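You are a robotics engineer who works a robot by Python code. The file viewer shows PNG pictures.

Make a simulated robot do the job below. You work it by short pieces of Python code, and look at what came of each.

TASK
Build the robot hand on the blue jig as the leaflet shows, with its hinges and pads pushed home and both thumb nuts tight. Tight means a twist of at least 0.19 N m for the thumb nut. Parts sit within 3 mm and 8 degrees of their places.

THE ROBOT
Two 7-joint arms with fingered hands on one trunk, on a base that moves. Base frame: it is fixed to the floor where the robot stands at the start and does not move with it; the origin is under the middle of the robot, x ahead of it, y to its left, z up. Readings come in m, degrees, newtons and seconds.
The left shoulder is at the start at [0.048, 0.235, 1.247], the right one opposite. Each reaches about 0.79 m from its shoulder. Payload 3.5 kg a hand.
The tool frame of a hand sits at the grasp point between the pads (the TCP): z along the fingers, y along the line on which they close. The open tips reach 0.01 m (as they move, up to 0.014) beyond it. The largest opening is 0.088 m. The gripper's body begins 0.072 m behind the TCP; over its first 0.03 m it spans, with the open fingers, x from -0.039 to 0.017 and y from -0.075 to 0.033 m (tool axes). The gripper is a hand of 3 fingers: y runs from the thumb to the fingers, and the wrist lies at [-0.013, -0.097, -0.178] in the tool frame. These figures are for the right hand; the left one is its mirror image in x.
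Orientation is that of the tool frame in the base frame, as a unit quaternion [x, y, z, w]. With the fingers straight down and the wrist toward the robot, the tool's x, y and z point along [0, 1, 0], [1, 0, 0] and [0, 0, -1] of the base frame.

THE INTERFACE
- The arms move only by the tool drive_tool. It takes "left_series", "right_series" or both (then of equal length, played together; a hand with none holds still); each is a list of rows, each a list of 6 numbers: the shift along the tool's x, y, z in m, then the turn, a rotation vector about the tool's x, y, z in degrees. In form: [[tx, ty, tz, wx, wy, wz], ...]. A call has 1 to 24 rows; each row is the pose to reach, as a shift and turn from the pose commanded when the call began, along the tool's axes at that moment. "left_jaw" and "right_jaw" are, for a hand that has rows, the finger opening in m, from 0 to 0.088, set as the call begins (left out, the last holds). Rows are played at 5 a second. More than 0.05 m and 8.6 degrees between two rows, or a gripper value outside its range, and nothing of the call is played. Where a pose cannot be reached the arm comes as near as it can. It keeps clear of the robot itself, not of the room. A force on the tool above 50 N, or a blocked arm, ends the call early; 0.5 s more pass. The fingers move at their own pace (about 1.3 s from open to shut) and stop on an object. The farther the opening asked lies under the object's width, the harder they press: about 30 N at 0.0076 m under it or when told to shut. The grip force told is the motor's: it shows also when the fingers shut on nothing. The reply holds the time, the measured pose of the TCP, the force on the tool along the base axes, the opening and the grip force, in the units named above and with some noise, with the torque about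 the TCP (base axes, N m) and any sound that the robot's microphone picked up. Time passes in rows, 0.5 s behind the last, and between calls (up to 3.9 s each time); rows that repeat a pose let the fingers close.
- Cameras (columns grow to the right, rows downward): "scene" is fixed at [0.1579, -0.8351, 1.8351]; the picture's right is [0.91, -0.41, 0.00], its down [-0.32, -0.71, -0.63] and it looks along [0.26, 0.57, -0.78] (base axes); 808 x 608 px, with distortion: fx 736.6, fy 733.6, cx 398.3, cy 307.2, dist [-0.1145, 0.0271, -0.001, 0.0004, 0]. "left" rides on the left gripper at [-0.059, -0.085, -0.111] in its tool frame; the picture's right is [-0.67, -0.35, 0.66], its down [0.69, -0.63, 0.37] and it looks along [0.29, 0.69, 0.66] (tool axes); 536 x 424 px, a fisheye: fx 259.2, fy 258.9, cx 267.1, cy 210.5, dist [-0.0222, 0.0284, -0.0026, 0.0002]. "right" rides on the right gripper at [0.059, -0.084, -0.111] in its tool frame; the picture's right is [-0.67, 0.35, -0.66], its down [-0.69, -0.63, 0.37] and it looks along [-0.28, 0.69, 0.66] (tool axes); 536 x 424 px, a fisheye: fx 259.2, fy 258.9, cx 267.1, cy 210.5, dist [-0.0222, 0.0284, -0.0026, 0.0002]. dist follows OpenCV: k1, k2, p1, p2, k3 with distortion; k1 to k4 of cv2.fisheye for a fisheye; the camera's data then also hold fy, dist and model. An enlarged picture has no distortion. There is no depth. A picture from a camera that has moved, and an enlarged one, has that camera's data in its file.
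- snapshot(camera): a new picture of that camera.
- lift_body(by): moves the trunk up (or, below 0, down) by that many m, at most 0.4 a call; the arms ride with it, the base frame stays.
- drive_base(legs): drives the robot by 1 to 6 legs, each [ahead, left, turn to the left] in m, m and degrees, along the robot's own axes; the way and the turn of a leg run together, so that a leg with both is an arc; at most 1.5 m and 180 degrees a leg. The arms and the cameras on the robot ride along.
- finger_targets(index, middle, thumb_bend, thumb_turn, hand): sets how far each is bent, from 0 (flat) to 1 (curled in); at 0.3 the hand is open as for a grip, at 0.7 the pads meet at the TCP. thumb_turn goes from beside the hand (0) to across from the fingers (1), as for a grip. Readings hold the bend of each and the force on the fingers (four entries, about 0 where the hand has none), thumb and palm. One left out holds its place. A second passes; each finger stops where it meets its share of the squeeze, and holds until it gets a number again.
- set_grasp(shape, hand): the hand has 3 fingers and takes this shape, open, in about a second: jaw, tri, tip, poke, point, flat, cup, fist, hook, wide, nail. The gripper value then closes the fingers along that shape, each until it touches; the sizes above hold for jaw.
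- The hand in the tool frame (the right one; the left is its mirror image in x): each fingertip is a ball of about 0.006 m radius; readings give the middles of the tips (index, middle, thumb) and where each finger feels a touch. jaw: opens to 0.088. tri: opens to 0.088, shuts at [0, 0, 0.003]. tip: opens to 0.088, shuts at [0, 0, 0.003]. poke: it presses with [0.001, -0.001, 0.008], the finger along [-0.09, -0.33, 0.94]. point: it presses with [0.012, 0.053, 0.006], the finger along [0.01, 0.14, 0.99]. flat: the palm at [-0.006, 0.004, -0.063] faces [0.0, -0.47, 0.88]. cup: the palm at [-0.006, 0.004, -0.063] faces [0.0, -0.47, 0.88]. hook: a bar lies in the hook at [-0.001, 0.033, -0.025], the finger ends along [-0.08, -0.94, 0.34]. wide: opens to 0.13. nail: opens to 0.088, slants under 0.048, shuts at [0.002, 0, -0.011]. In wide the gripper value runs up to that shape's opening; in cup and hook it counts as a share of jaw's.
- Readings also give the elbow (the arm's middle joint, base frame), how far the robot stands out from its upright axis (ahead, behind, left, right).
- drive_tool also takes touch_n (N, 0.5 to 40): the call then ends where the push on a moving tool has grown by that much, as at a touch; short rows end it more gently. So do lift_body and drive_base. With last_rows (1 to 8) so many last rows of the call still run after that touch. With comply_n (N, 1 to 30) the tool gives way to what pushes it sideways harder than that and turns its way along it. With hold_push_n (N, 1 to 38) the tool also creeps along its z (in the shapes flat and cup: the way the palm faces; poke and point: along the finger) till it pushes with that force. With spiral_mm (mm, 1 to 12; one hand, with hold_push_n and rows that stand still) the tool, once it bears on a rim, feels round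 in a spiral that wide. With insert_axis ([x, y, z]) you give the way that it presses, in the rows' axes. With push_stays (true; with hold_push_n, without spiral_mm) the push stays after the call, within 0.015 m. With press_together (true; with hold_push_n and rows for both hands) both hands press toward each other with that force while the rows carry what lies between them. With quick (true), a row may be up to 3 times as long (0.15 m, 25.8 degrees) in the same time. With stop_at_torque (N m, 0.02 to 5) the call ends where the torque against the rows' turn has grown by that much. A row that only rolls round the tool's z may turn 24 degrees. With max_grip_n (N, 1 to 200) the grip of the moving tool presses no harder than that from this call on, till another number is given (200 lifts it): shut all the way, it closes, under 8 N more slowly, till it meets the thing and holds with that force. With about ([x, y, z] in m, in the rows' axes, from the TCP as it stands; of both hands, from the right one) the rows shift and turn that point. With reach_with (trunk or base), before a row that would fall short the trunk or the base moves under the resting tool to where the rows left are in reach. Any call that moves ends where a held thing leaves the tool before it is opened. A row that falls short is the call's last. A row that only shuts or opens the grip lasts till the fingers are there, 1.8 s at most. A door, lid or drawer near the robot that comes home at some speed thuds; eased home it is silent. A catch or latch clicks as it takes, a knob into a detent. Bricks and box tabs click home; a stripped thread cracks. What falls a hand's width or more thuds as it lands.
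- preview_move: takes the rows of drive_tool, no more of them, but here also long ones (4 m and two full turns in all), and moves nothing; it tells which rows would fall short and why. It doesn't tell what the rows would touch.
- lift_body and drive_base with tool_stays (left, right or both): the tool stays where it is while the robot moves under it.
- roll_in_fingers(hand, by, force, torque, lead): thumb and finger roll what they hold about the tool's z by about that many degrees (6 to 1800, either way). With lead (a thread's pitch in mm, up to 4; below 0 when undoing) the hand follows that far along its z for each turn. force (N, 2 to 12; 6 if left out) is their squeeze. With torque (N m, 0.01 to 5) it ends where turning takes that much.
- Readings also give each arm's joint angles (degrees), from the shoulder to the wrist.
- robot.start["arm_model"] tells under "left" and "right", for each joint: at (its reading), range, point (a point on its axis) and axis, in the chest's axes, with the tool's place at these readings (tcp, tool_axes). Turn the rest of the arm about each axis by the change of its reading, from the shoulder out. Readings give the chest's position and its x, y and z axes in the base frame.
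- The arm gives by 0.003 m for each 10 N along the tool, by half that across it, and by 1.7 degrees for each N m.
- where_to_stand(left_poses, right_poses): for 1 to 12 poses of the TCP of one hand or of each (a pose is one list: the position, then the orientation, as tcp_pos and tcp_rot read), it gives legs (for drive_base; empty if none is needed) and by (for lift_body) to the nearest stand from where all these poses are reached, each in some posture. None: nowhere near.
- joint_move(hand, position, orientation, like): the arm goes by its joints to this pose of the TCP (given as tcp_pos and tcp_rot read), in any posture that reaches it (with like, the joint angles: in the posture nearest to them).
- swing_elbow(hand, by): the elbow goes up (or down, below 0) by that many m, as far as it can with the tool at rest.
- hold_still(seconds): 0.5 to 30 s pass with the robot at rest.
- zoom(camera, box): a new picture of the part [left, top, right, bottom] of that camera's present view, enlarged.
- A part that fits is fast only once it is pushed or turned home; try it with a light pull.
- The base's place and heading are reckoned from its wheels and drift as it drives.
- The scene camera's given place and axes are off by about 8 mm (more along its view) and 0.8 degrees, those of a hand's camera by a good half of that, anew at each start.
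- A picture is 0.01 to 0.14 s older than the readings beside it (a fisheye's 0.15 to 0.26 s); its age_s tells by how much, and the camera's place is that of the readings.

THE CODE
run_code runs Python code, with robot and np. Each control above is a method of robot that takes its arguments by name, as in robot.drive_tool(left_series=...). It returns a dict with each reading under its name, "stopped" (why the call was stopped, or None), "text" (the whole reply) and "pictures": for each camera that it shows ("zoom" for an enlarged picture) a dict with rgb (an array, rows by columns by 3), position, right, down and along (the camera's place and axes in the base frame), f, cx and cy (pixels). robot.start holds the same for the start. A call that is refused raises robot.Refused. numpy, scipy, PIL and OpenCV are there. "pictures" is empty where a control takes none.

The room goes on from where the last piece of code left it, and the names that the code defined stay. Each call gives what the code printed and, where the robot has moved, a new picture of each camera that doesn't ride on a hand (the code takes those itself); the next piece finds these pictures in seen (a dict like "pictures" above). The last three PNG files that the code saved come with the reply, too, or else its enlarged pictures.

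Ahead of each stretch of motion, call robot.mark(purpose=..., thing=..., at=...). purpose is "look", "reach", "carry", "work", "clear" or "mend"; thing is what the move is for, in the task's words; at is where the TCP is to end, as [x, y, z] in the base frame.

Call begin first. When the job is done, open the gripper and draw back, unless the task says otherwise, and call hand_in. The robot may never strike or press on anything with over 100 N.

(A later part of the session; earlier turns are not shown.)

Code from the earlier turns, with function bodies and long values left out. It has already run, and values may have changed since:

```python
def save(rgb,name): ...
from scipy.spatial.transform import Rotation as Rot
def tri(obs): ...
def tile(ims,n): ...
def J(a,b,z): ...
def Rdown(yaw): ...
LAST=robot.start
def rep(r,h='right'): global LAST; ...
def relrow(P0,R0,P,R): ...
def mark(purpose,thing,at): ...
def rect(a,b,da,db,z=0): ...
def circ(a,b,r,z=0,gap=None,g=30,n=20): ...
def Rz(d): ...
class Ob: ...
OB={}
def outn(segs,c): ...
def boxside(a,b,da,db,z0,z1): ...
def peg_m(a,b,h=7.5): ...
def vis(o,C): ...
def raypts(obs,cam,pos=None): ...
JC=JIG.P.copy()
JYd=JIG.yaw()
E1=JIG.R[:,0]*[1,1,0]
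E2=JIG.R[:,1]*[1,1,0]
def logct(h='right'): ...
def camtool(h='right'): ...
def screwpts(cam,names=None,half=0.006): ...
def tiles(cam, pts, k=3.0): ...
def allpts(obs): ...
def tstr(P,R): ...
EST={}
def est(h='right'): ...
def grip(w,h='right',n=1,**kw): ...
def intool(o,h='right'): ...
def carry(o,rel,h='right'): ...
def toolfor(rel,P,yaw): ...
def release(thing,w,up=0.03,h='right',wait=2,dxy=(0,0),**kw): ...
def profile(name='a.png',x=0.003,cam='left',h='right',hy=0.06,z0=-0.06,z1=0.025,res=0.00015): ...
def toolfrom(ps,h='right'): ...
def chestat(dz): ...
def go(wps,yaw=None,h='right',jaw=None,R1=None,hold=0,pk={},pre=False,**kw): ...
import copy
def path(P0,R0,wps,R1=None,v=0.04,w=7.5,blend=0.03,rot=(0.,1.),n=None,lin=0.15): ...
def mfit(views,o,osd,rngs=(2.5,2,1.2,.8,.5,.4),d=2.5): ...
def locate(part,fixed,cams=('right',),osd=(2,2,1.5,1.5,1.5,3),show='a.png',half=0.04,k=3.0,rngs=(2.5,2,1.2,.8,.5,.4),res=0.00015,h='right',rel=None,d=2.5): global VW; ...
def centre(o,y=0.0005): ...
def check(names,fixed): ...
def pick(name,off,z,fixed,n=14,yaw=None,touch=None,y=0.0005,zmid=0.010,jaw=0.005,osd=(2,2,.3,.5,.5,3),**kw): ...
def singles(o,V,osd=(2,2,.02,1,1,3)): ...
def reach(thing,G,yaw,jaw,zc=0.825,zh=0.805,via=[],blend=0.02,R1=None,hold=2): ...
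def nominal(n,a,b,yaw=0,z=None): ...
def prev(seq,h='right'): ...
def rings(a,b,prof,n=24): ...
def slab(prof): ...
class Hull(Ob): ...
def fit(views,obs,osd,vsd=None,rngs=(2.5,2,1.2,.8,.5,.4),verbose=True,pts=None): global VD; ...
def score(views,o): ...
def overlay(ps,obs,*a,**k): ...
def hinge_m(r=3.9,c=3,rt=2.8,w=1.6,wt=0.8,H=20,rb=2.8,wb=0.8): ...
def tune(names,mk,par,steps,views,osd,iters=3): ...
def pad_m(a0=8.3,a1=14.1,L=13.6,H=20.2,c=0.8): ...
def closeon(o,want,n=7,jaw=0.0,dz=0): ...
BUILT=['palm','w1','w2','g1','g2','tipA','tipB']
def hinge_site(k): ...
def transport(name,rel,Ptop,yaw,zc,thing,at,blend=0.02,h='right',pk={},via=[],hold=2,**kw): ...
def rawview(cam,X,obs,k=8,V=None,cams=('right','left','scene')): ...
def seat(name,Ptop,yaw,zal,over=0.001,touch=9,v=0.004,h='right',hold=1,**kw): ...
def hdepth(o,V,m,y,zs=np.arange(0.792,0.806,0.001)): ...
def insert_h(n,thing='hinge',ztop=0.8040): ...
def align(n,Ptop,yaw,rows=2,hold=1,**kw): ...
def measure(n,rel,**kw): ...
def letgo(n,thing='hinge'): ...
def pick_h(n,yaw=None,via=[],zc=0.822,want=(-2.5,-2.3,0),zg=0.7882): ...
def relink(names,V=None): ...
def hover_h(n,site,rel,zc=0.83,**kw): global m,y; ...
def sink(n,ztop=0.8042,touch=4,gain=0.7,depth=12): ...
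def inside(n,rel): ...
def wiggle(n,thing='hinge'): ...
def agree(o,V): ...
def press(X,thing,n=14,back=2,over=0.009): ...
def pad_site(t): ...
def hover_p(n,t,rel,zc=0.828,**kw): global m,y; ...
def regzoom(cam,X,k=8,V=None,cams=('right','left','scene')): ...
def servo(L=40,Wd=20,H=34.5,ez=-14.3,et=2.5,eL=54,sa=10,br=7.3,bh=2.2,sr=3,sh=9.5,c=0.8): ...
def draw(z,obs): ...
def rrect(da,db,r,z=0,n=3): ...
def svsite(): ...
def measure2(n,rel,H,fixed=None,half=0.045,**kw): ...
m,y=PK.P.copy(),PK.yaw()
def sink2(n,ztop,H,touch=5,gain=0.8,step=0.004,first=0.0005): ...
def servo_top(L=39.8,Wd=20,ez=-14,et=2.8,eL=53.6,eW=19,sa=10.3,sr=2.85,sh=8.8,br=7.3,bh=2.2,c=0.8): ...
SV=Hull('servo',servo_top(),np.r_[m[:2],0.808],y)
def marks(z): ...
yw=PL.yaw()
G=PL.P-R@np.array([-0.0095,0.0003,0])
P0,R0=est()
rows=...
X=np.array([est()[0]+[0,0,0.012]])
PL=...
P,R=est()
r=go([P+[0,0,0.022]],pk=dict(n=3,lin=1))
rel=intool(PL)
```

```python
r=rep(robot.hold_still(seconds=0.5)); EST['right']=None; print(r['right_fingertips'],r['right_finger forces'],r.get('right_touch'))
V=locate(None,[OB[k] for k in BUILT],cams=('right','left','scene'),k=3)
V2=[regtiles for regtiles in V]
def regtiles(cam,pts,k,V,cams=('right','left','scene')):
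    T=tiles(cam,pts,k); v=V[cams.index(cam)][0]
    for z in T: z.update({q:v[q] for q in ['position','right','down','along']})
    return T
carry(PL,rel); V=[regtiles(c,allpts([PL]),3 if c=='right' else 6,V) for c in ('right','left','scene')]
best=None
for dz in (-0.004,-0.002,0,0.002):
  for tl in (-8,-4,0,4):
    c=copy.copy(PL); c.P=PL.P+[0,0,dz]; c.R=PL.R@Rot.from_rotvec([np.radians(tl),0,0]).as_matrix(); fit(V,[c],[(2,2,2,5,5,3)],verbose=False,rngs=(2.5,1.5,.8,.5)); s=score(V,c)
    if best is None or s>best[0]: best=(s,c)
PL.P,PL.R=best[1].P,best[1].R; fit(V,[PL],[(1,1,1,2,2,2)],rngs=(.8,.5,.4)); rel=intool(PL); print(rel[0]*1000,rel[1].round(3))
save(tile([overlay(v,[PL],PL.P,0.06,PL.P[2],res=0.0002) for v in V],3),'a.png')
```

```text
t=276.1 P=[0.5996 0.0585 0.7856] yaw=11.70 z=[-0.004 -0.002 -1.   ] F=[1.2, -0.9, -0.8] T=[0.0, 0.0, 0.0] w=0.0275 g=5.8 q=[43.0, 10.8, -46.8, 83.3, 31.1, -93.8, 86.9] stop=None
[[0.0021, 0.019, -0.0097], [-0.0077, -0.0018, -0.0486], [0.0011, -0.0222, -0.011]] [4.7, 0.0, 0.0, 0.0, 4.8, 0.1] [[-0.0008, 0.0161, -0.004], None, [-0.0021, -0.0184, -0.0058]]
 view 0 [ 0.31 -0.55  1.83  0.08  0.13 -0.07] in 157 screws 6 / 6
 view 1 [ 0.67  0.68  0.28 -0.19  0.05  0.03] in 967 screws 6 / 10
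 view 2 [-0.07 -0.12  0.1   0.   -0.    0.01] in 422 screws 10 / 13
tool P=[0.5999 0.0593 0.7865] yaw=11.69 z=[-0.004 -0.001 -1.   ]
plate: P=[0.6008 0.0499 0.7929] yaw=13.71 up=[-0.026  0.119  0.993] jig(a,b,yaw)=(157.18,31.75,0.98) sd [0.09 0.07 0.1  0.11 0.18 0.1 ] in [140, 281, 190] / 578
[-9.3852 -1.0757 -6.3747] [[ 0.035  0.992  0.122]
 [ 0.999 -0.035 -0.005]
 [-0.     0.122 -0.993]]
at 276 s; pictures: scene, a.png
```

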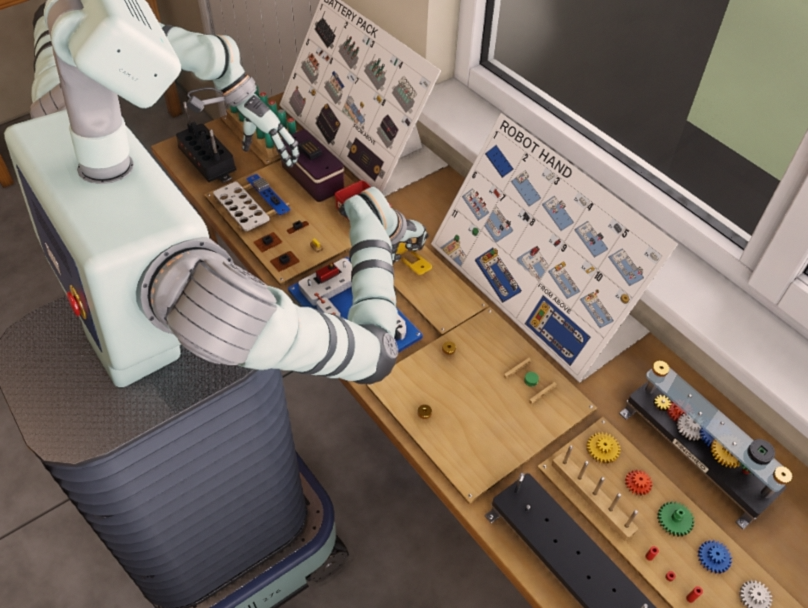

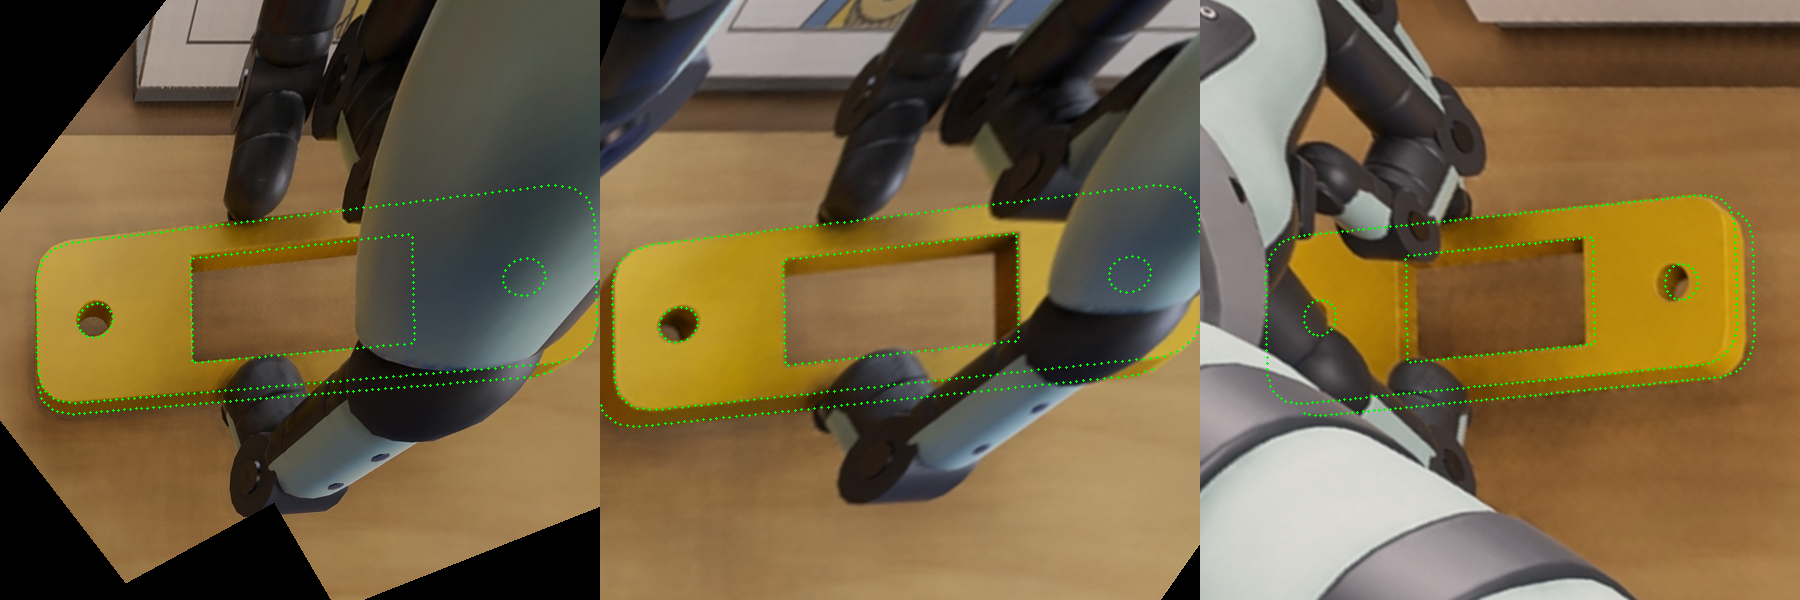

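```python
best=None
for dz in (-0.001,0,0.001,0.002):
  for tl in (-4,-3,-2,-1,0):
    c=copy.copy(PL); c.P=PL.P+[0,0,dz]; c.R=PL.R@Rot.from_rotvec([np.radians(tl),0,0]).as_matrix(); fit(V,[c],[(2,2,2,5,5,3)],verbose=False,rngs=(1.5,.8,.5)); s=score(V,c)
    if best is None or s>best[0]: best=(s,c)
print(best[0],score(V,PL))
PL.P,PL.R=best[1].P,best[1].R; V=fit(V,[PL],[(1,1,1,2,2,2)],[[.6,.6,.6,.03,.03,.03],[.3,.3,.3,.02,.02,.02],None],rngs=(1,.8,.5,.4)); rel=intool(PL); print(rel[0]*1000,rel[1].round(3))
save(tile([overlay(v,[PL],PL.P,0.06,PL.P[2],res=0.0002) for v in V],3),'a.png')
P,R=est(); Xt=(P+R@np.array([0,-0.018,-0.006]))[None]; Xi=(P+R@np.array([0,0.016,-0.005]))[None]
save(np.vstack([np.hstack([regzoom('right',Xt,6,V)['rgb'],regzoom('right',Xi,6,V)['rgb']]),np.hstack([regzoom('left',Xt,12,V)['rgb'],regzoom('left',Xi,12,V)['rgb']])]),'b.png')
```

```text
595.5455938875675 587.1978237330914
plate: P=[0.5998 0.0507 0.7939] yaw=13.76 up=[-0.021  0.117  0.993] jig(a,b,yaw)=(156.39,32.69,1.03) sd [0.12 0.2  0.23 0.12 0.18 0.11] in [245, 269, 250] / 578
 view 0 [-0.18  0.26 -0.38  0.    0.    0.  ] in 245 screws 0 / 0
 view 1 [ 0.09  0.01  0.08 -0.   -0.    0.  ] in 269 screws 0 / 0
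[-8.4562 -1.8939 -7.4179] [[ 0.036  0.992  0.119]
 [ 0.999 -0.036 -0.001]
 [ 0.003  0.119 -0.993]]
at 276 s; pictures: a.png, b.png
```

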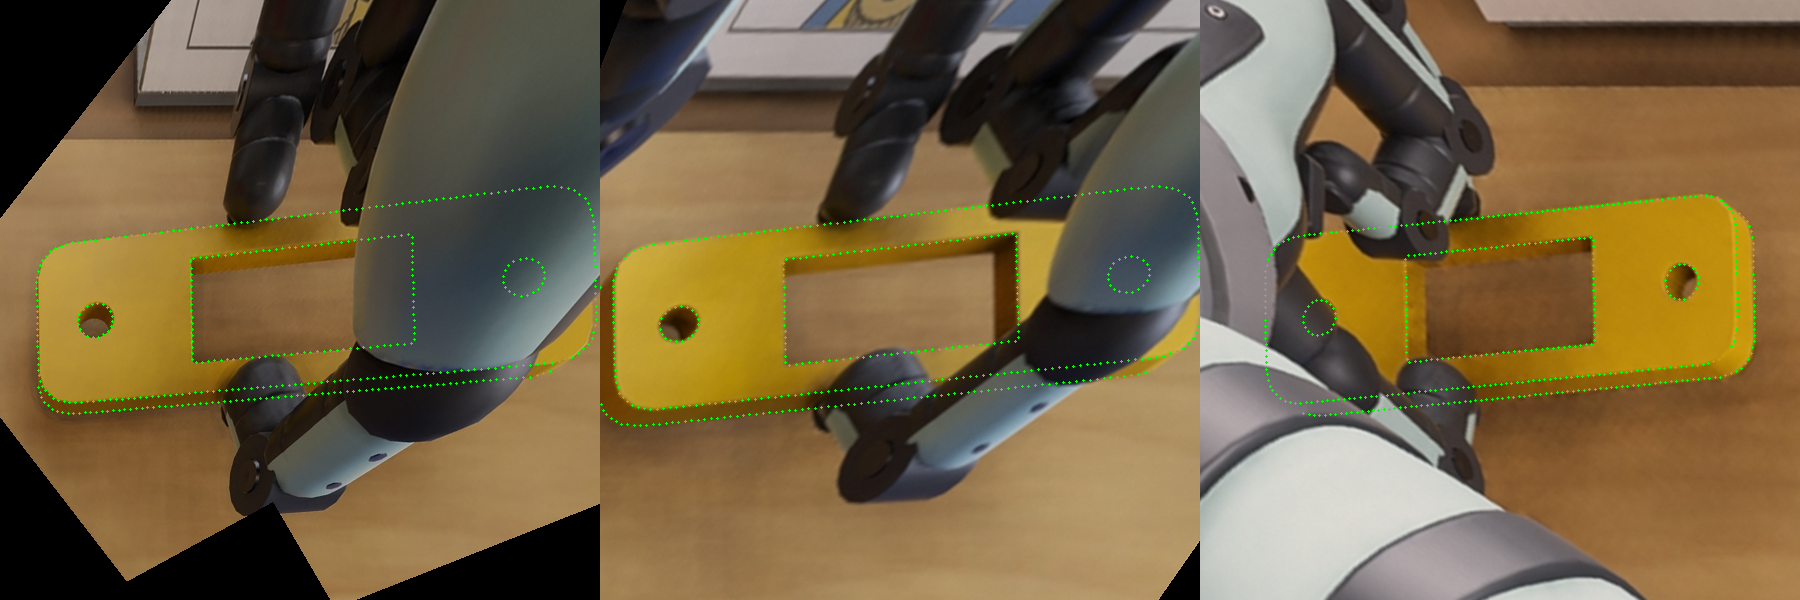

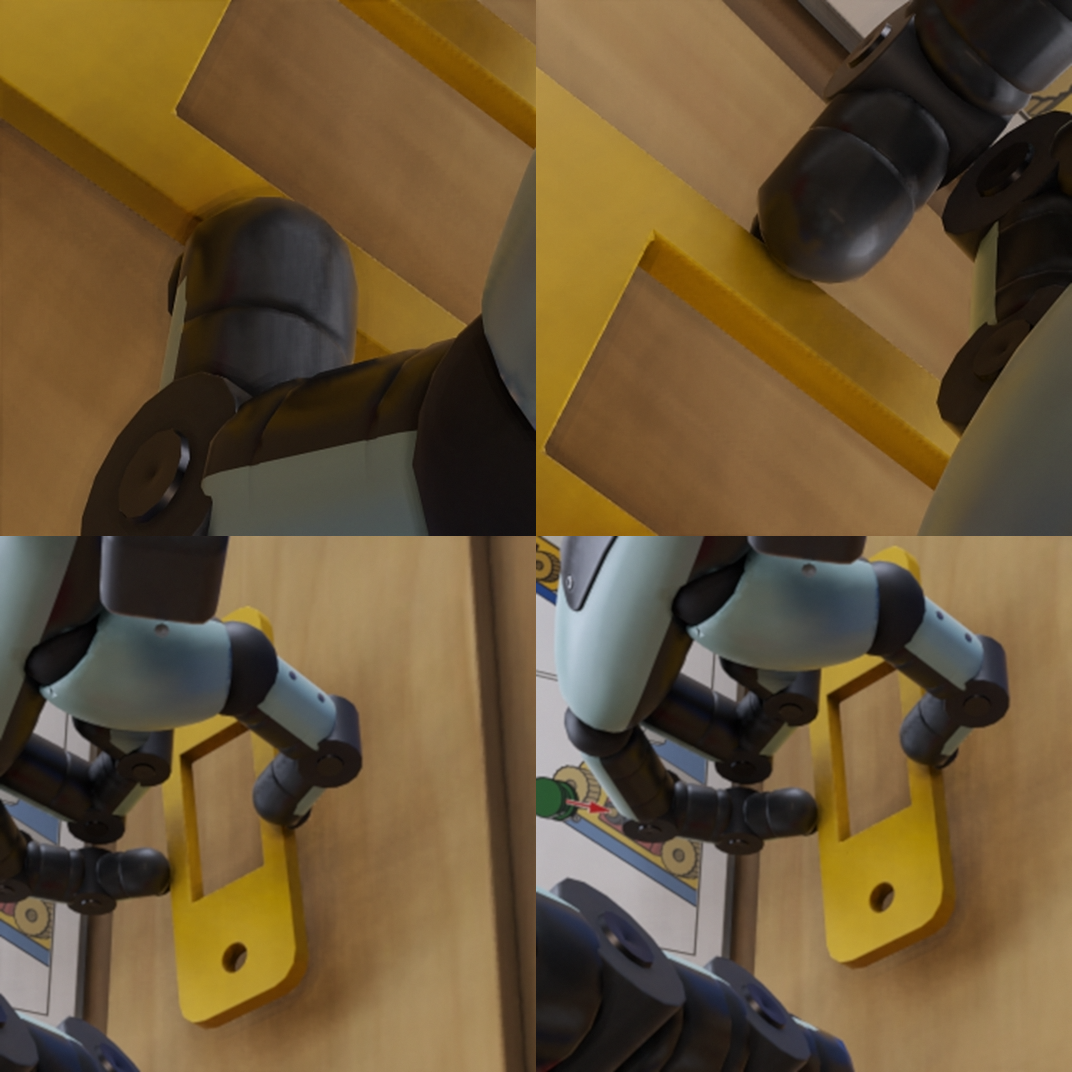

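```python
p=OB['palm']; m=p.w((8,0,0)); y=p.yaw()
r=transport('plate',rel,np.r_[m[:2],0.8185],y,0.826,'clamp plate',np.r_[m[:2],0.791],hold=3,pk=dict(w=7.0,rot=(0.12,0.88)))
print(r['right_fingertips'],r['right_finger forces'],r.get('right_touch'))
def plfit(rel,tl=(-2,0,2),show='b.png'):
    V=locate(None,[OB[k] for k in BUILT],cams=('right','left','scene'),k=3.5)
    carry(PL,rel); W=[regtiles(c,allpts([PL]),3.5 if c=='right' else 6,V) for c in ('right','left','scene')]; best=None
    for dz in (-0.0012,0,0.0012):
      for t in tl:
        c=copy.copy(PL); c.P=PL.P+[0,0,dz]; c.R=PL.R@Rot.from_rotvec([np.radians(t),0,0]).as_matrix(); fit(W,[c],[(1.5,1.5,1.5,3,3,2)],verbose=False,rngs=(2,1.2,.8,.5)); s=score(W,c)
        if best is None or s>best[0]: best=(s,c)
    PL.P,PL.R=best[1].P,best[1].R; fit(W,[PL],[(1,1,1,2,2,2)],rngs=(.8,.5,.4)); agree(PL,W); rel=intool(PL); print('in tool',rel[0]*1000,rel[1][:,2].round(3))
    e=PL.w((0,0,-4.3))-m; print('bottom off by a,b',round(e@E1*1000,2),round(e@E2*1000,2),'yaw',round((PL.yaw()-y+180)%360-180,2),'z',round(PL.w((0,0,-4.3))[2],4))
    save(tile([overlay(v,[PL],PL.P,0.06,PL.P[2],res=0.0002) for v in W],3),show); return V,W,rel
V,W,rel=plfit(rel)
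```

```text
t=280.5 P=[0.4244 0.0698 0.8104] yaw=100.31 z=[-0.115 -0.018 -0.993] F=[-0.2, 0.6, -1.0] T=[-0.02, 0.04, 0.0] w=0.0266 g=5.7 q=[46.8, 26.7, -59.3, 101.6, 85.1, -72.6, 3.0] stop=None
  > right joints allow a turn about the tool's z of: [100.0, -240.0]
[[0.0021, 0.019, -0.0097], [-0.0077, -0.0018, -0.0486], [0.0013, -0.0205, -0.0117]] [5.6, 0.0, 0.1, 0.0, 5.3, 0.0] [[-0.0015, 0.0166, -0.005], None, [-0.0022, -0.0171, -0.0053]]
 view 0 [-0.88 -0.97 -0.03 -0.05  0.01 -0.08] in 506 screws 4 / 5
 view 1 [ 0.35  0.83  0.23 -0.19  0.01  0.02] in 518 screws 9 / 10
 view 2 [-0.08  0.02  0.02 -0.   -0.    0.  ] in 323 screws 11 / 12
tool P=[0.4237 0.0701 0.8115] yaw=100.26 z=[-0.114 -0.02  -0.993]
plate: P=[0.4338 0.0703 0.8161] yaw=100.51 up=[-0.123  0.014  0.992] jig(a,b,yaw)=(-1.21,88.48,87.77) sd [0.05 0.06 0.07 0.28 0.14 0.11] in [117, 116, 99] / 578
per view da,db,score [[0.12, 0.14, 108.83], [-0.08, 0.01, 111.23], [0.13, 1.32, 122.02]]
in tool [-9.4247 -1.5442 -5.7724] [ 0.232  0.036 -0.972]
bottom off by a,b -1.02 0.68 yaw -2.02 z 0.8119
at 280 s; pictures: scene, b.png
```

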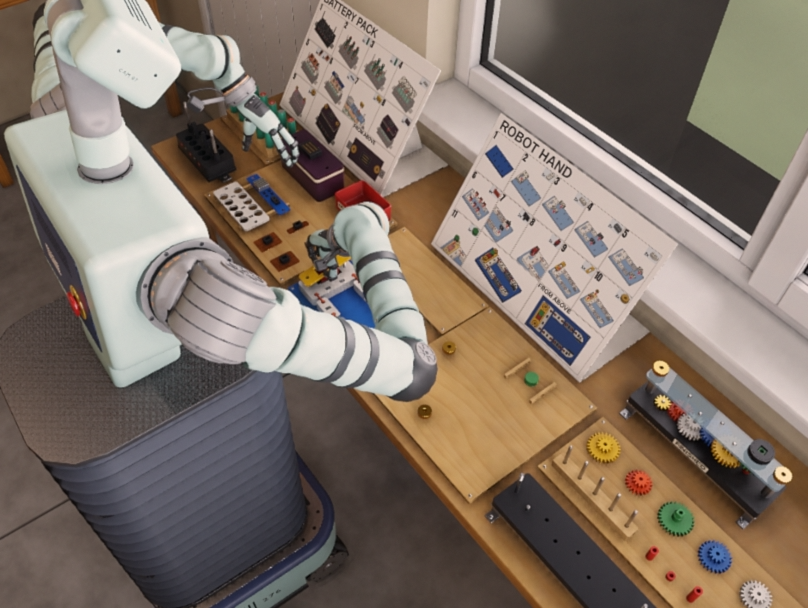

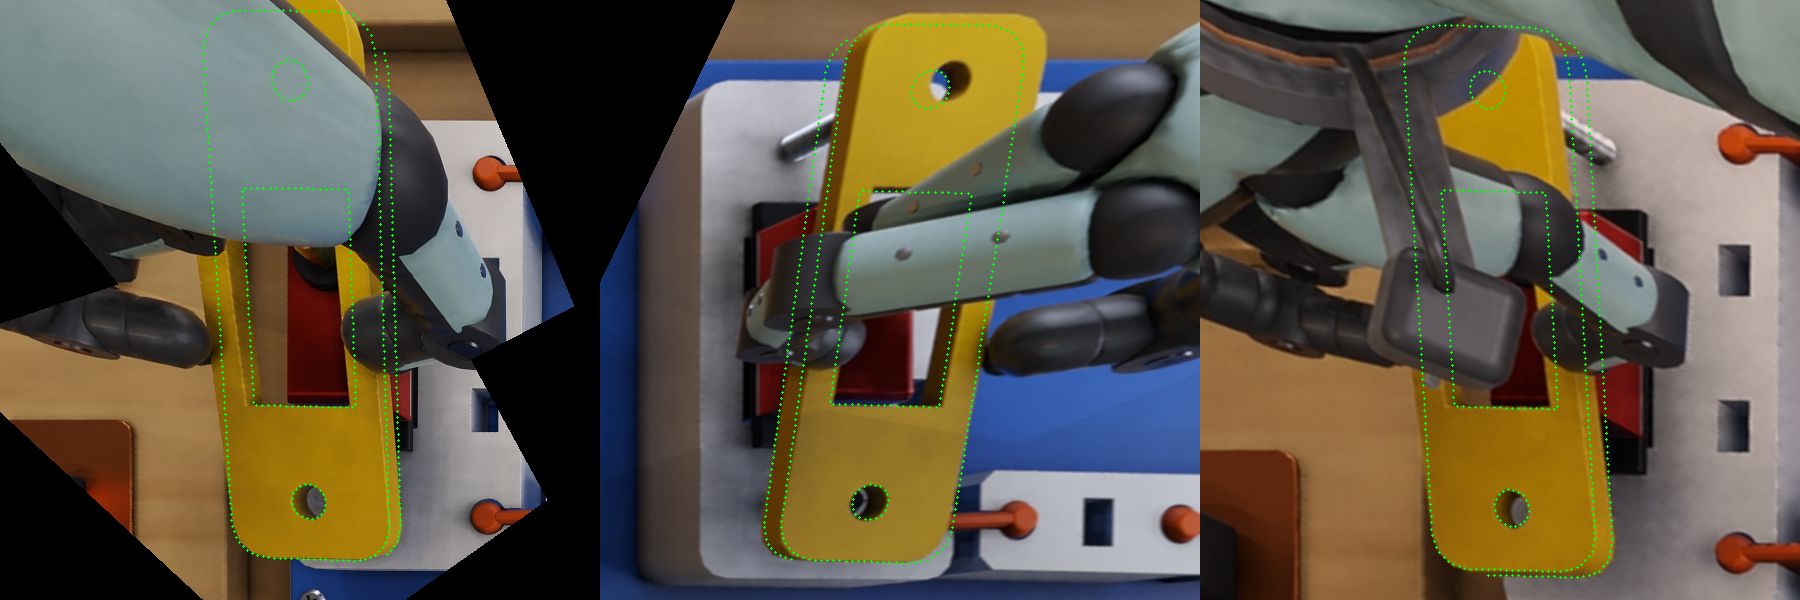

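```python
def plsearch(W,tls,about=(0,40,0),dzs=(-0.001,0,0.001)):
    best=None; Xh=PL.w(about)
    for dz in dzs:
      for t in tls:
        c=copy.copy(PL); c.R=PL.R@Rot.from_rotvec([np.radians(t),0,0]).as_matrix(); c.P=Xh-c.R@(np.array(about)*0.001)+[0,0,dz]; fit(W,[c],[(1.5,1.5,1.5,3,3,2)],verbose=False,rngs=(2,1.2,.8,.5)); s=score(W,c)
        if best is None or s>best[0]: best=(s,c)
    PL.P,PL.R=best[1].P,best[1].R; fit(W,[PL],[(1,1,1,2,2,2)],rngs=(.8,.5,.4)); agree(PL,W); rel=intool(PL); print('in tool',rel[0]*1000,rel[1][:,2].round(3))
    e=PL.w((0,0,-4.3))-m; print('bottom off by a,b',round(e@E1*1000,2),round(e@E2*1000,2),'yaw',round((PL.yaw()-y+180)%360-180,2),'z',round(PL.w((0,0,-4.3))[2],4),'hole bottoms',PL.w((0,40,-4.3)),PL.w((0,-40,-4.3)))
    save(tile([overlay(v,[PL],PL.P,0.06,PL.P[2],res=0.0002) for v in W],3),'b.png'); return rel
rel=plsearch(W,(-8,-6,-4,-2))
```

```text
plate: P=[0.4332 0.0711 0.8187] yaw=101.53 up=[-0.19  -0.014  0.982] jig(a,b,yaw)=(-1.65,89.34,88.79) sd [0.04 0.03 0.04 0.15 0.08 0.07] in [254, 267, 165] / 578
per view da,db,score [[0.02, 0.01, 238.48], [-0.04, 0.01, 278.57], [0.07, 0.3, 171.42]]
in tool [-8.6538 -0.6987 -8.2717] [ 0.302  0.021 -0.953]
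bottom off by a,b -1.15 1.6 yaw -1.0 z 0.8145 hole bottoms [0.3956 0.0631 0.8069] [0.4725 0.0792 0.8221]
at 280 s; pictures: b.png
```

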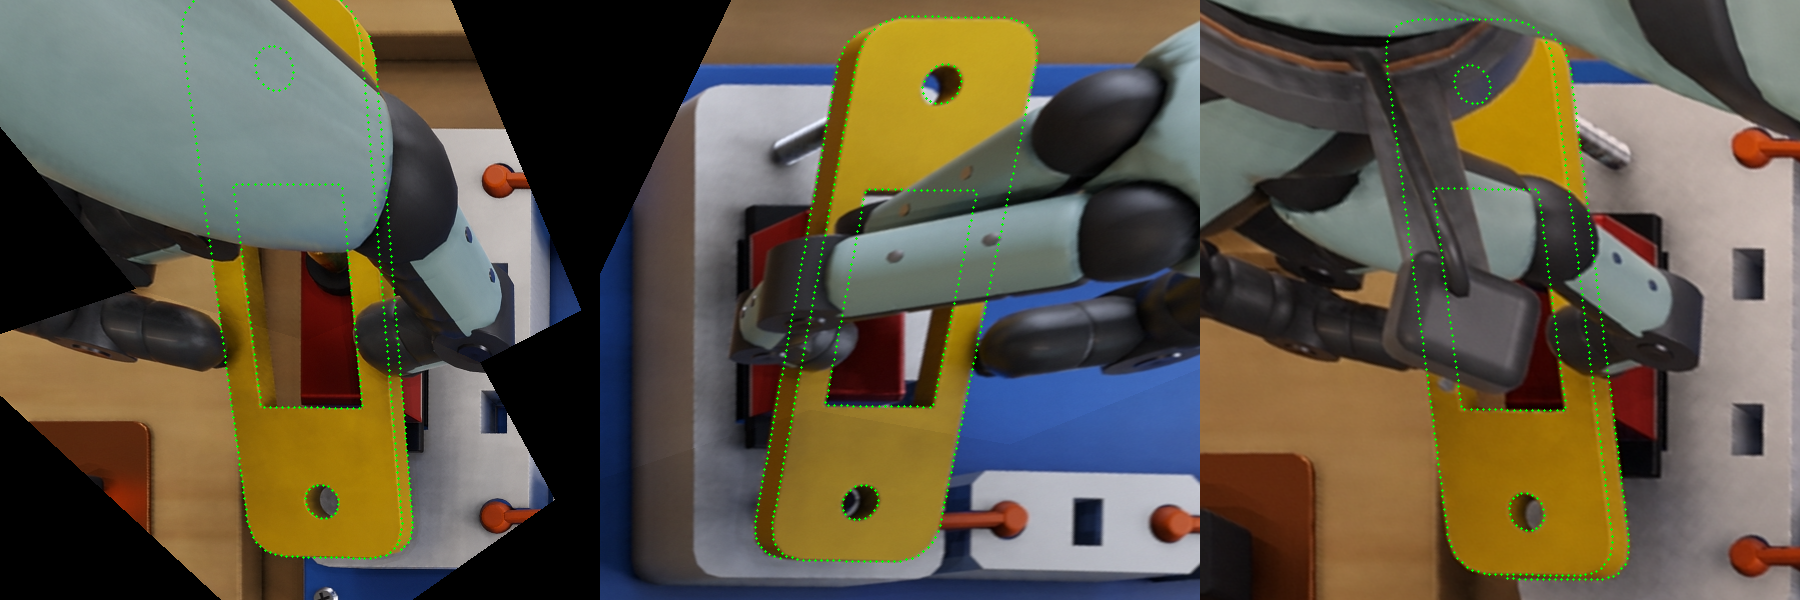

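```python
m=J(0.65,87.5,0.791); y=JYd+90-0.35; print(m)
rel=align('plate',np.r_[m[:2],0.8165],y,rows=3,hold=3); r=LAST; print(r['right_fingertips'],r['right_finger forces'],r.get('right_touch'))
V,W,rel=plfit(rel,tl=(-4,-2,0,2))
```

```text
[0.4358 0.0698 0.791 ]
t=281.4 P=[0.4241 0.0695 0.8104] yaw=100.56 z=[-0.199 -0.033 -0.98 ] F=[0.0, -0.4, 1.2] T=[0.02, 0.01, 0.01] w=0.0152 g=0.0 q=[48.1, 26.2, -59.0, 97.8, 92.3, -73.3, 0.8] stop=stopped in row 3 (right hand): the held thing left the tool; the commanded pose is now the measured one
  > right joints allow a turn about the tool's z of: [110.0, -230.0]
  > stopped in row 3 (right hand): the held thing left the tool; the commanded pose is now the measured one
[[0.0018, 0.0111, -0.0105], [-0.0079, -0.0034, -0.0406], [0.0022, -0.0148, -0.0112]] [0.0, 0.0, 0.1, 0.0, 0.2, 0.1] [None, None, [-0.0024, -0.0101, -0.005]]
 view 0 [-0.64 -1.8   0.93 -0.05  0.02 -0.05] in 484 screws 4 / 4
 view 1 [ 0.14  0.71  1.2  -0.11  0.03  0.02] in 489 screws 8 / 9
 view 2 [ 0.    0.11 -0.04 -0.01 -0.    0.  ] in 448 screws 10 / 14
tool P=[0.4236 0.0698 0.8121] yaw=100.58 z=[-0.2   -0.034 -0.979]
plate: P=[0.4329 0.0711 0.8166] yaw=102.92 up=[-0.074  0.079  0.994] jig(a,b,yaw)=(-1.95,89.43,90.18) sd [0.11 0.07 0.07 0.27 0.19 0.15] in [66, 60, 76] / 578
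per view da,db,score [[0.58, -0.06, 60.08], [-2.04, 0.08, 64.02], [-0.04, 0.21, 61.07]]
in tool [-8.2158 -0.4427 -6.3461] [ 0.259  0.095 -0.961]
bottom off by a,b -2.37 1.53 yaw 0.53 z 0.8123
at 282 s; pictures: scene, b.png
```

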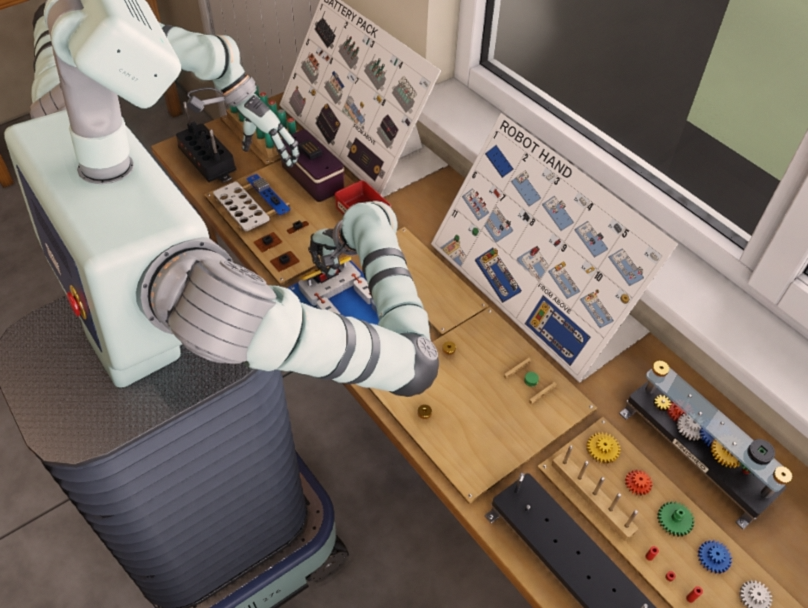

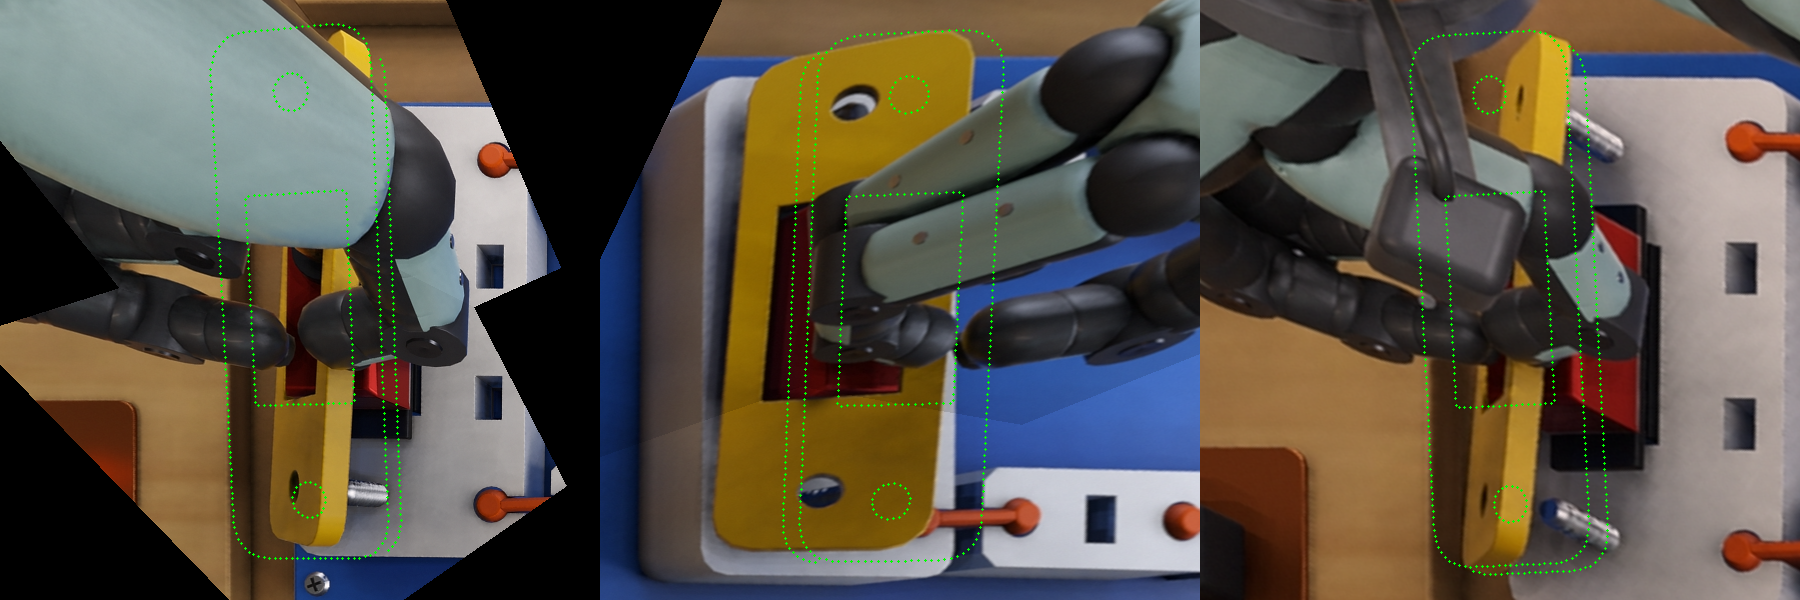

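```python
r=rep(robot.hold_still(seconds=0.5)); EST['right']=None; print(r['right_fingertips'],r['right_finger forces'],r.get('right_touch'))
V=locate(None,[OB[k] for k in BUILT],cams=('right','left','scene'),k=3.5)
X=np.array([np.r_[m[:2],0.806]])
z1=regzoom('right',X,2.2,V); z2=regzoom('left',X,4.5,V); z3=regzoom('scene',X,9,V)
save(np.hstack([z1['rgb'],z2['rgb']]),'a.png'); save(z3['rgb'],'b.png')
```

```text
t=282.8 P=[0.4235 0.0694 0.8106] yaw=100.56 z=[-0.199 -0.033 -0.98 ] F=[-0.4, -2.6, 2.0] T=[-0.02, -0.05, -0.01] w=0.0 g=5.2 q=[48.1, 26.3, -59.0, 97.9, 92.4, -73.3, 0.8] stop=None
[[0.0037, 0.0, -0.012], [-0.0073, -0.0034, -0.0469], [0.0038, -0.0089, -0.0118]] [0.1, 0.0, 0.0, 0.1, 5.2, 0.0] [None, None, [0.0009, -0.004, -0.0079]]
 view 0 [-0.34 -2.03  0.56  0.06  0.09 -0.02] in 537 screws 4 / 4
 view 1 [ 0.47  0.8   0.61 -0.15  0.04  0.02] in 431 screws 9 / 9
 view 2 [ 0.    0.08 -0.1  -0.01 -0.    0.01] in 474 screws 10 / 14
tool P=[0.4239 0.0694 0.8123] yaw=100.61 z=[-0.201 -0.032 -0.979]
at 283 s; pictures: scene, a.png, b.png
```

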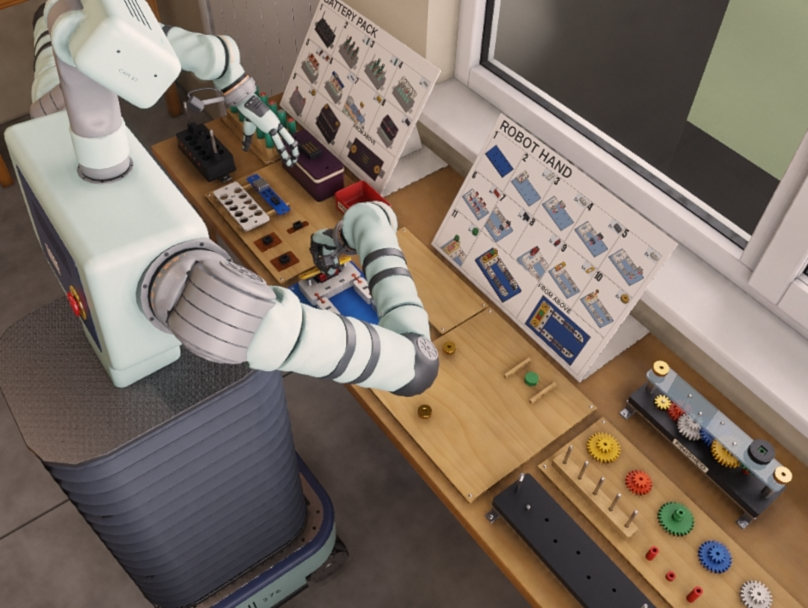

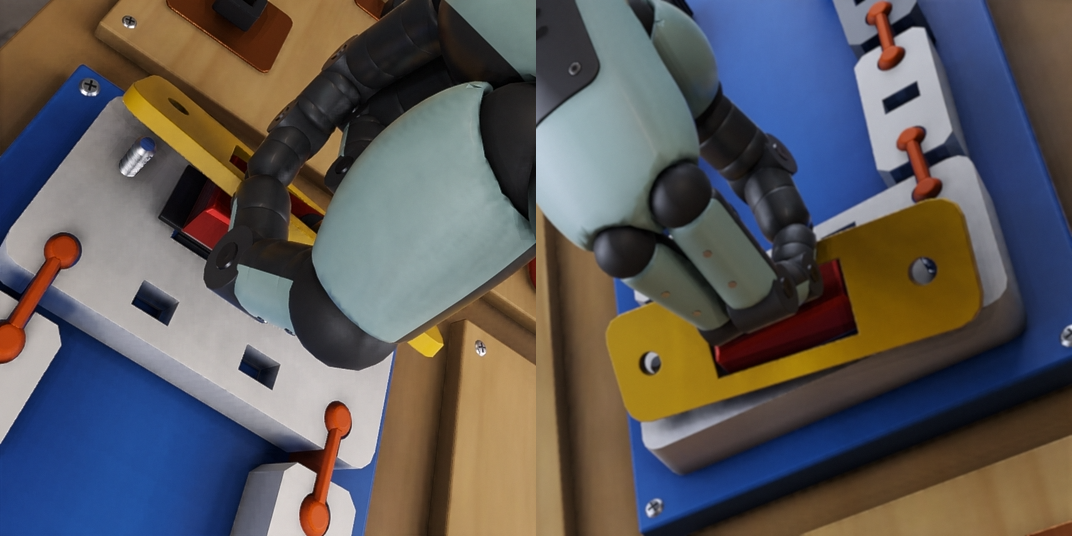

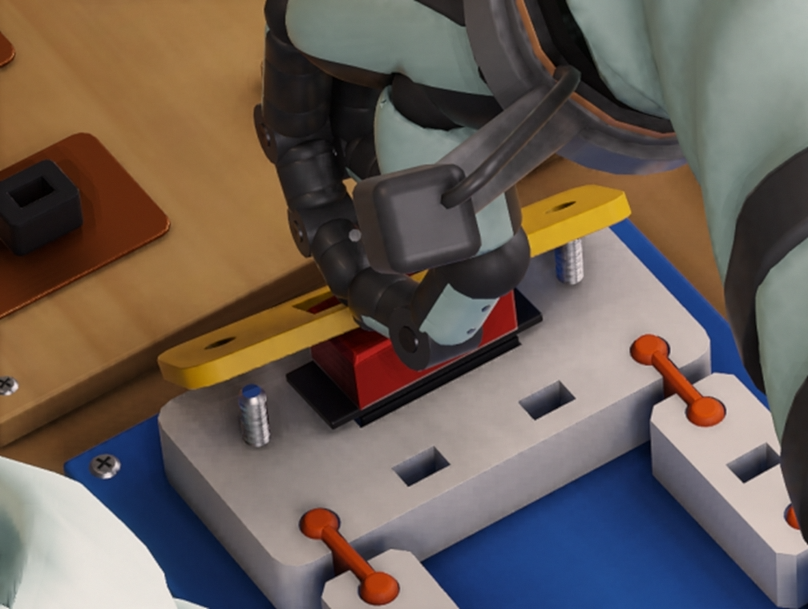

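```python
W=[regtiles(c,allpts([PL]),3.5 if c=='right' else 6,V) for c in ('right','left','scene')]
print(tri([(z2,(921-536,270)),(z3,(219,343))]),tri([(z2,(651-536,363)),(z3,(563,205))]),tri([(z2,(921-536,270)),(z1,(178,106))]))
Xn=tri([(z2,(921-536,270)),(z3,(219,343)),(z1,(178,106))])[0]; Xf=tri([(z2,(651-536,363)),(z3,(563,205))])[0]
best=None
for roll in (25,30,35,40,45):
    bb=(Xn-Xf)/np.linalg.norm(Xn-Xf); aa=np.cross(bb,[0,0,1]); aa/=np.linalg.norm(aa); R_=np.c_[aa,bb,np.cross(aa,bb)]@Rot.from_rotvec([0,np.radians(roll),0]).as_matrix()
    c=copy.copy(PL); c.P=(Xn+Xf)/2; c.R=R_; fit(W,[c],[(1.5,1.5,1.5,4,4,3)],verbose=False,rngs=(2,1.2,.8,.5)); s=score(W,c); print(roll,s)
    if best is None or s>best[0]: best=(s,c)
PL.P,PL.R=best[1].P,best[1].R; fit(W,[PL],[(1,1,1,2,2,2)],rngs=(.8,.5,.4))
def jg(X): X=np.array(X); return np.r_[(X-JC)@E1*1000,(X-JC)@E2*1000,X[2]*1000].round(1)
for nm,q in [('near hole top',(0,40,0)),('far hole top',(0,-40,0)),('near hole bot',(0,40,-4.3)),('far hole bot',(0,-40,-4.3))]+[(f'a={a} b={b} z={z}',(a,b,z)) for a in (16.9,10.7,-10.7,-16.9) for b in (20.7,-20.7) for z in (0,-4.3)]: print(nm,jg(PL.w(q)))
P,R=est(); print('thumb touch',jg(P+R@np.array(LAST['right_touch'][2])),'thumb',jg(P+R@np.array(LAST['right_fingertips'][2])),'index',jg(P+R@np.array(LAST['right_fingertips'][0])))
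save(np.hstack([draw(z1,[PL,SV]),draw(z2,[PL,SV]),draw(z3,[PL,SV])[40:576,130:666]]),'a.png')
```

```text
(array([0.3949, 0.0754, 0.8078]), [np.float64(0.3), np.float64(0.3)]) (array([0.4748, 0.0815, 0.8096]), [np.float64(0.6), np.float64(0.6)]) (array([0.3951, 0.0754, 0.8079]), [np.float64(0.2), np.float64(0.2)])
25 314.3438273668289
30 615.3224903047085
35 612.9032876491547
40 615.8535407185555
45 613.8687620162964
plate: P=[0.4349 0.0786 0.8085] yaw=93.25 up=[-0.066  0.634  0.771] jig(a,b,yaw)=(1.63,96.30,80.51) sd [0.04 0.04 0.04 0.12 0.07 0.06] in [194, 226, 211] / 578
near hole top [-37.9 102.1 807.6]
far hole top [ 41.2  90.5 809.4]
near hole bot [-38.3  99.4 804.3]
far hole bot [ 40.9  87.7 806.1]
a=16.9 b=20.7 z=0 [-16.7 112.2 797.3]
a=16.9 b=20.7 z=-4.3 [-17.  109.5 794. ]
a=16.9 b=-20.7 z=0 [ 24.3 106.1 798.2]
a=16.9 b=-20.7 z=-4.3 [ 23.9 103.4 794.9]
a=10.7 b=20.7 z=0 [-17.5 107.5 801.2]
a=10.7 b=20.7 z=-4.3 [-17.8 104.7 797.9]
a=10.7 b=-20.7 z=0 [ 23.5 101.4 802.2]
a=10.7 b=-20.7 z=-4.3 [ 23.1  98.7 798.9]
a=-10.7 b=20.7 z=0 [-20.2  91.2 814.8]
a=-10.7 b=20.7 z=-4.3 [-20.5  88.5 811.5]
a=-10.7 b=-20.7 z=0 [ 20.7  85.1 815.8]
a=-10.7 b=-20.7 z=-4.3 [ 20.4  82.4 812.5]
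a=-16.9 b=20.7 z=0 [-21.   86.5 818.8]
a=-16.9 b=20.7 z=-4.3 [-21.3  83.8 815.5]
a=-16.9 b=-20.7 z=0 [ 20.   80.4 819.7]
a=-16.9 b=-20.7 z=-4.3 [ 19.6  77.7 816.4]
thumb touch [-10.6  85.7 820.2] thumb [-12.8  80.8 824.6] index [-12.3  89.7 824.8]
at 283 s; pictures: a.png
```

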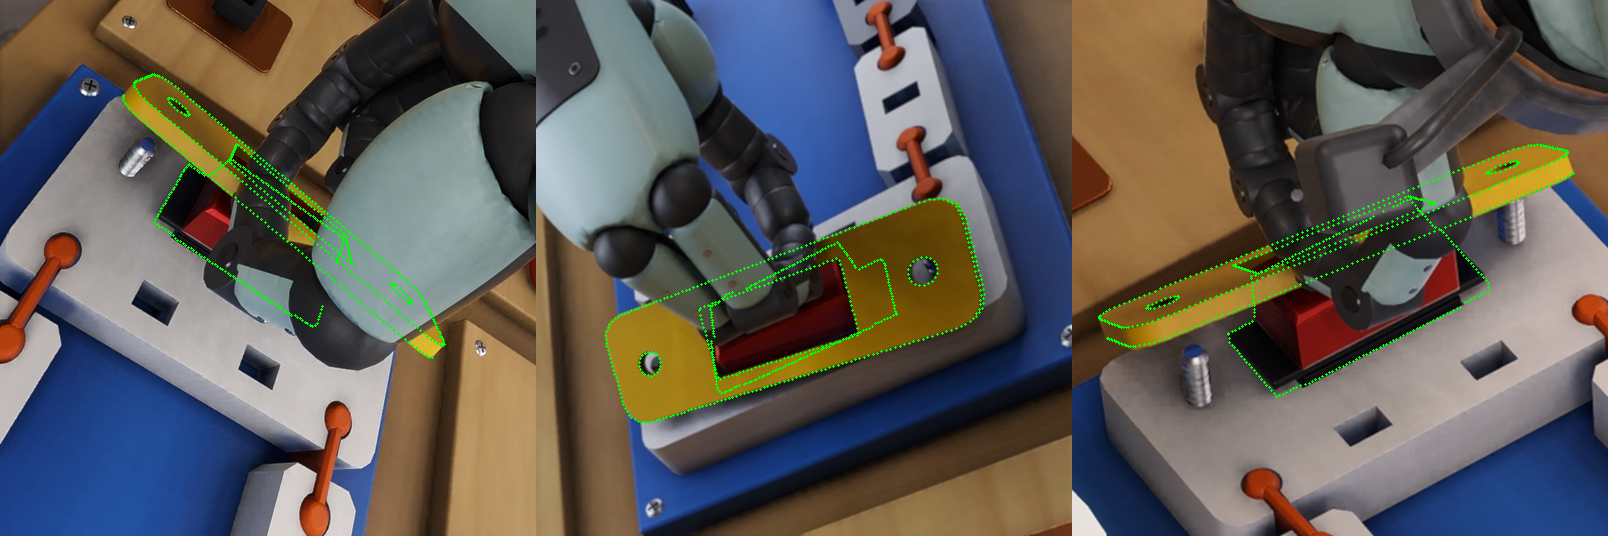

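```python
P,R=est(); mark('mend','clamp plate',P+[0,0,0.016])
r=rep(robot.drive_tool(right_series=[[0.]*6]*2+path(P,R,[P+[0,0,0.016]],v=0.008)+[relrow(P,R,P+[0,0,0.016],R)]*2,right_jaw=0.044)); EST['right']=None
def look3(k=(2.2,4.5,9)):
    global z1,z2,z3
    V=locate(None,[OB[k] for k in BUILT],cams=('right','left','scene'),k=3.5); X=np.array([np.r_[m[:2],0.806]])
    z1=regzoom('right',X,k[0],V); z2=regzoom('left',X,k[1],V); z3=regzoom('scene',X,k[2],V); return V
V=look3(); save(np.hstack([draw(z1,[PL]),draw(z2,[PL]),draw(z3,[PL])[40:576,130:666]]),'a.png')
```

```text
t=285.0 P=[0.4235 0.0678 0.8263] yaw=100.67 z=[-0.199 -0.033 -0.98 ] F=[0.1, -0.6, -0.4] T=[-0.04, -0.01, 0.01] w=0.0439 g=0.0 q=[49.4, 27.3, -58.8, 100.1, 93.5, -74.3, 3.2] stop=None
  > right joints allow a turn about the tool's z of: [110.0, -240.0]
 view 0 [-0.16 -2.68  0.89  0.02 -0.   -0.08] in 503 screws 5 / 5
 view 1 [ 0.47  0.63  0.67 -0.15  0.03  0.02] in 478 screws 9 / 9
 view 2 [-0.03  0.07 -0.07 -0.   -0.    0.  ] in 493 screws 9 / 12
tool P=[0.4237 0.0687 0.8273] yaw=100.62 z=[-0.2   -0.032 -0.979]
at 285 s; pictures: scene, a.png
```

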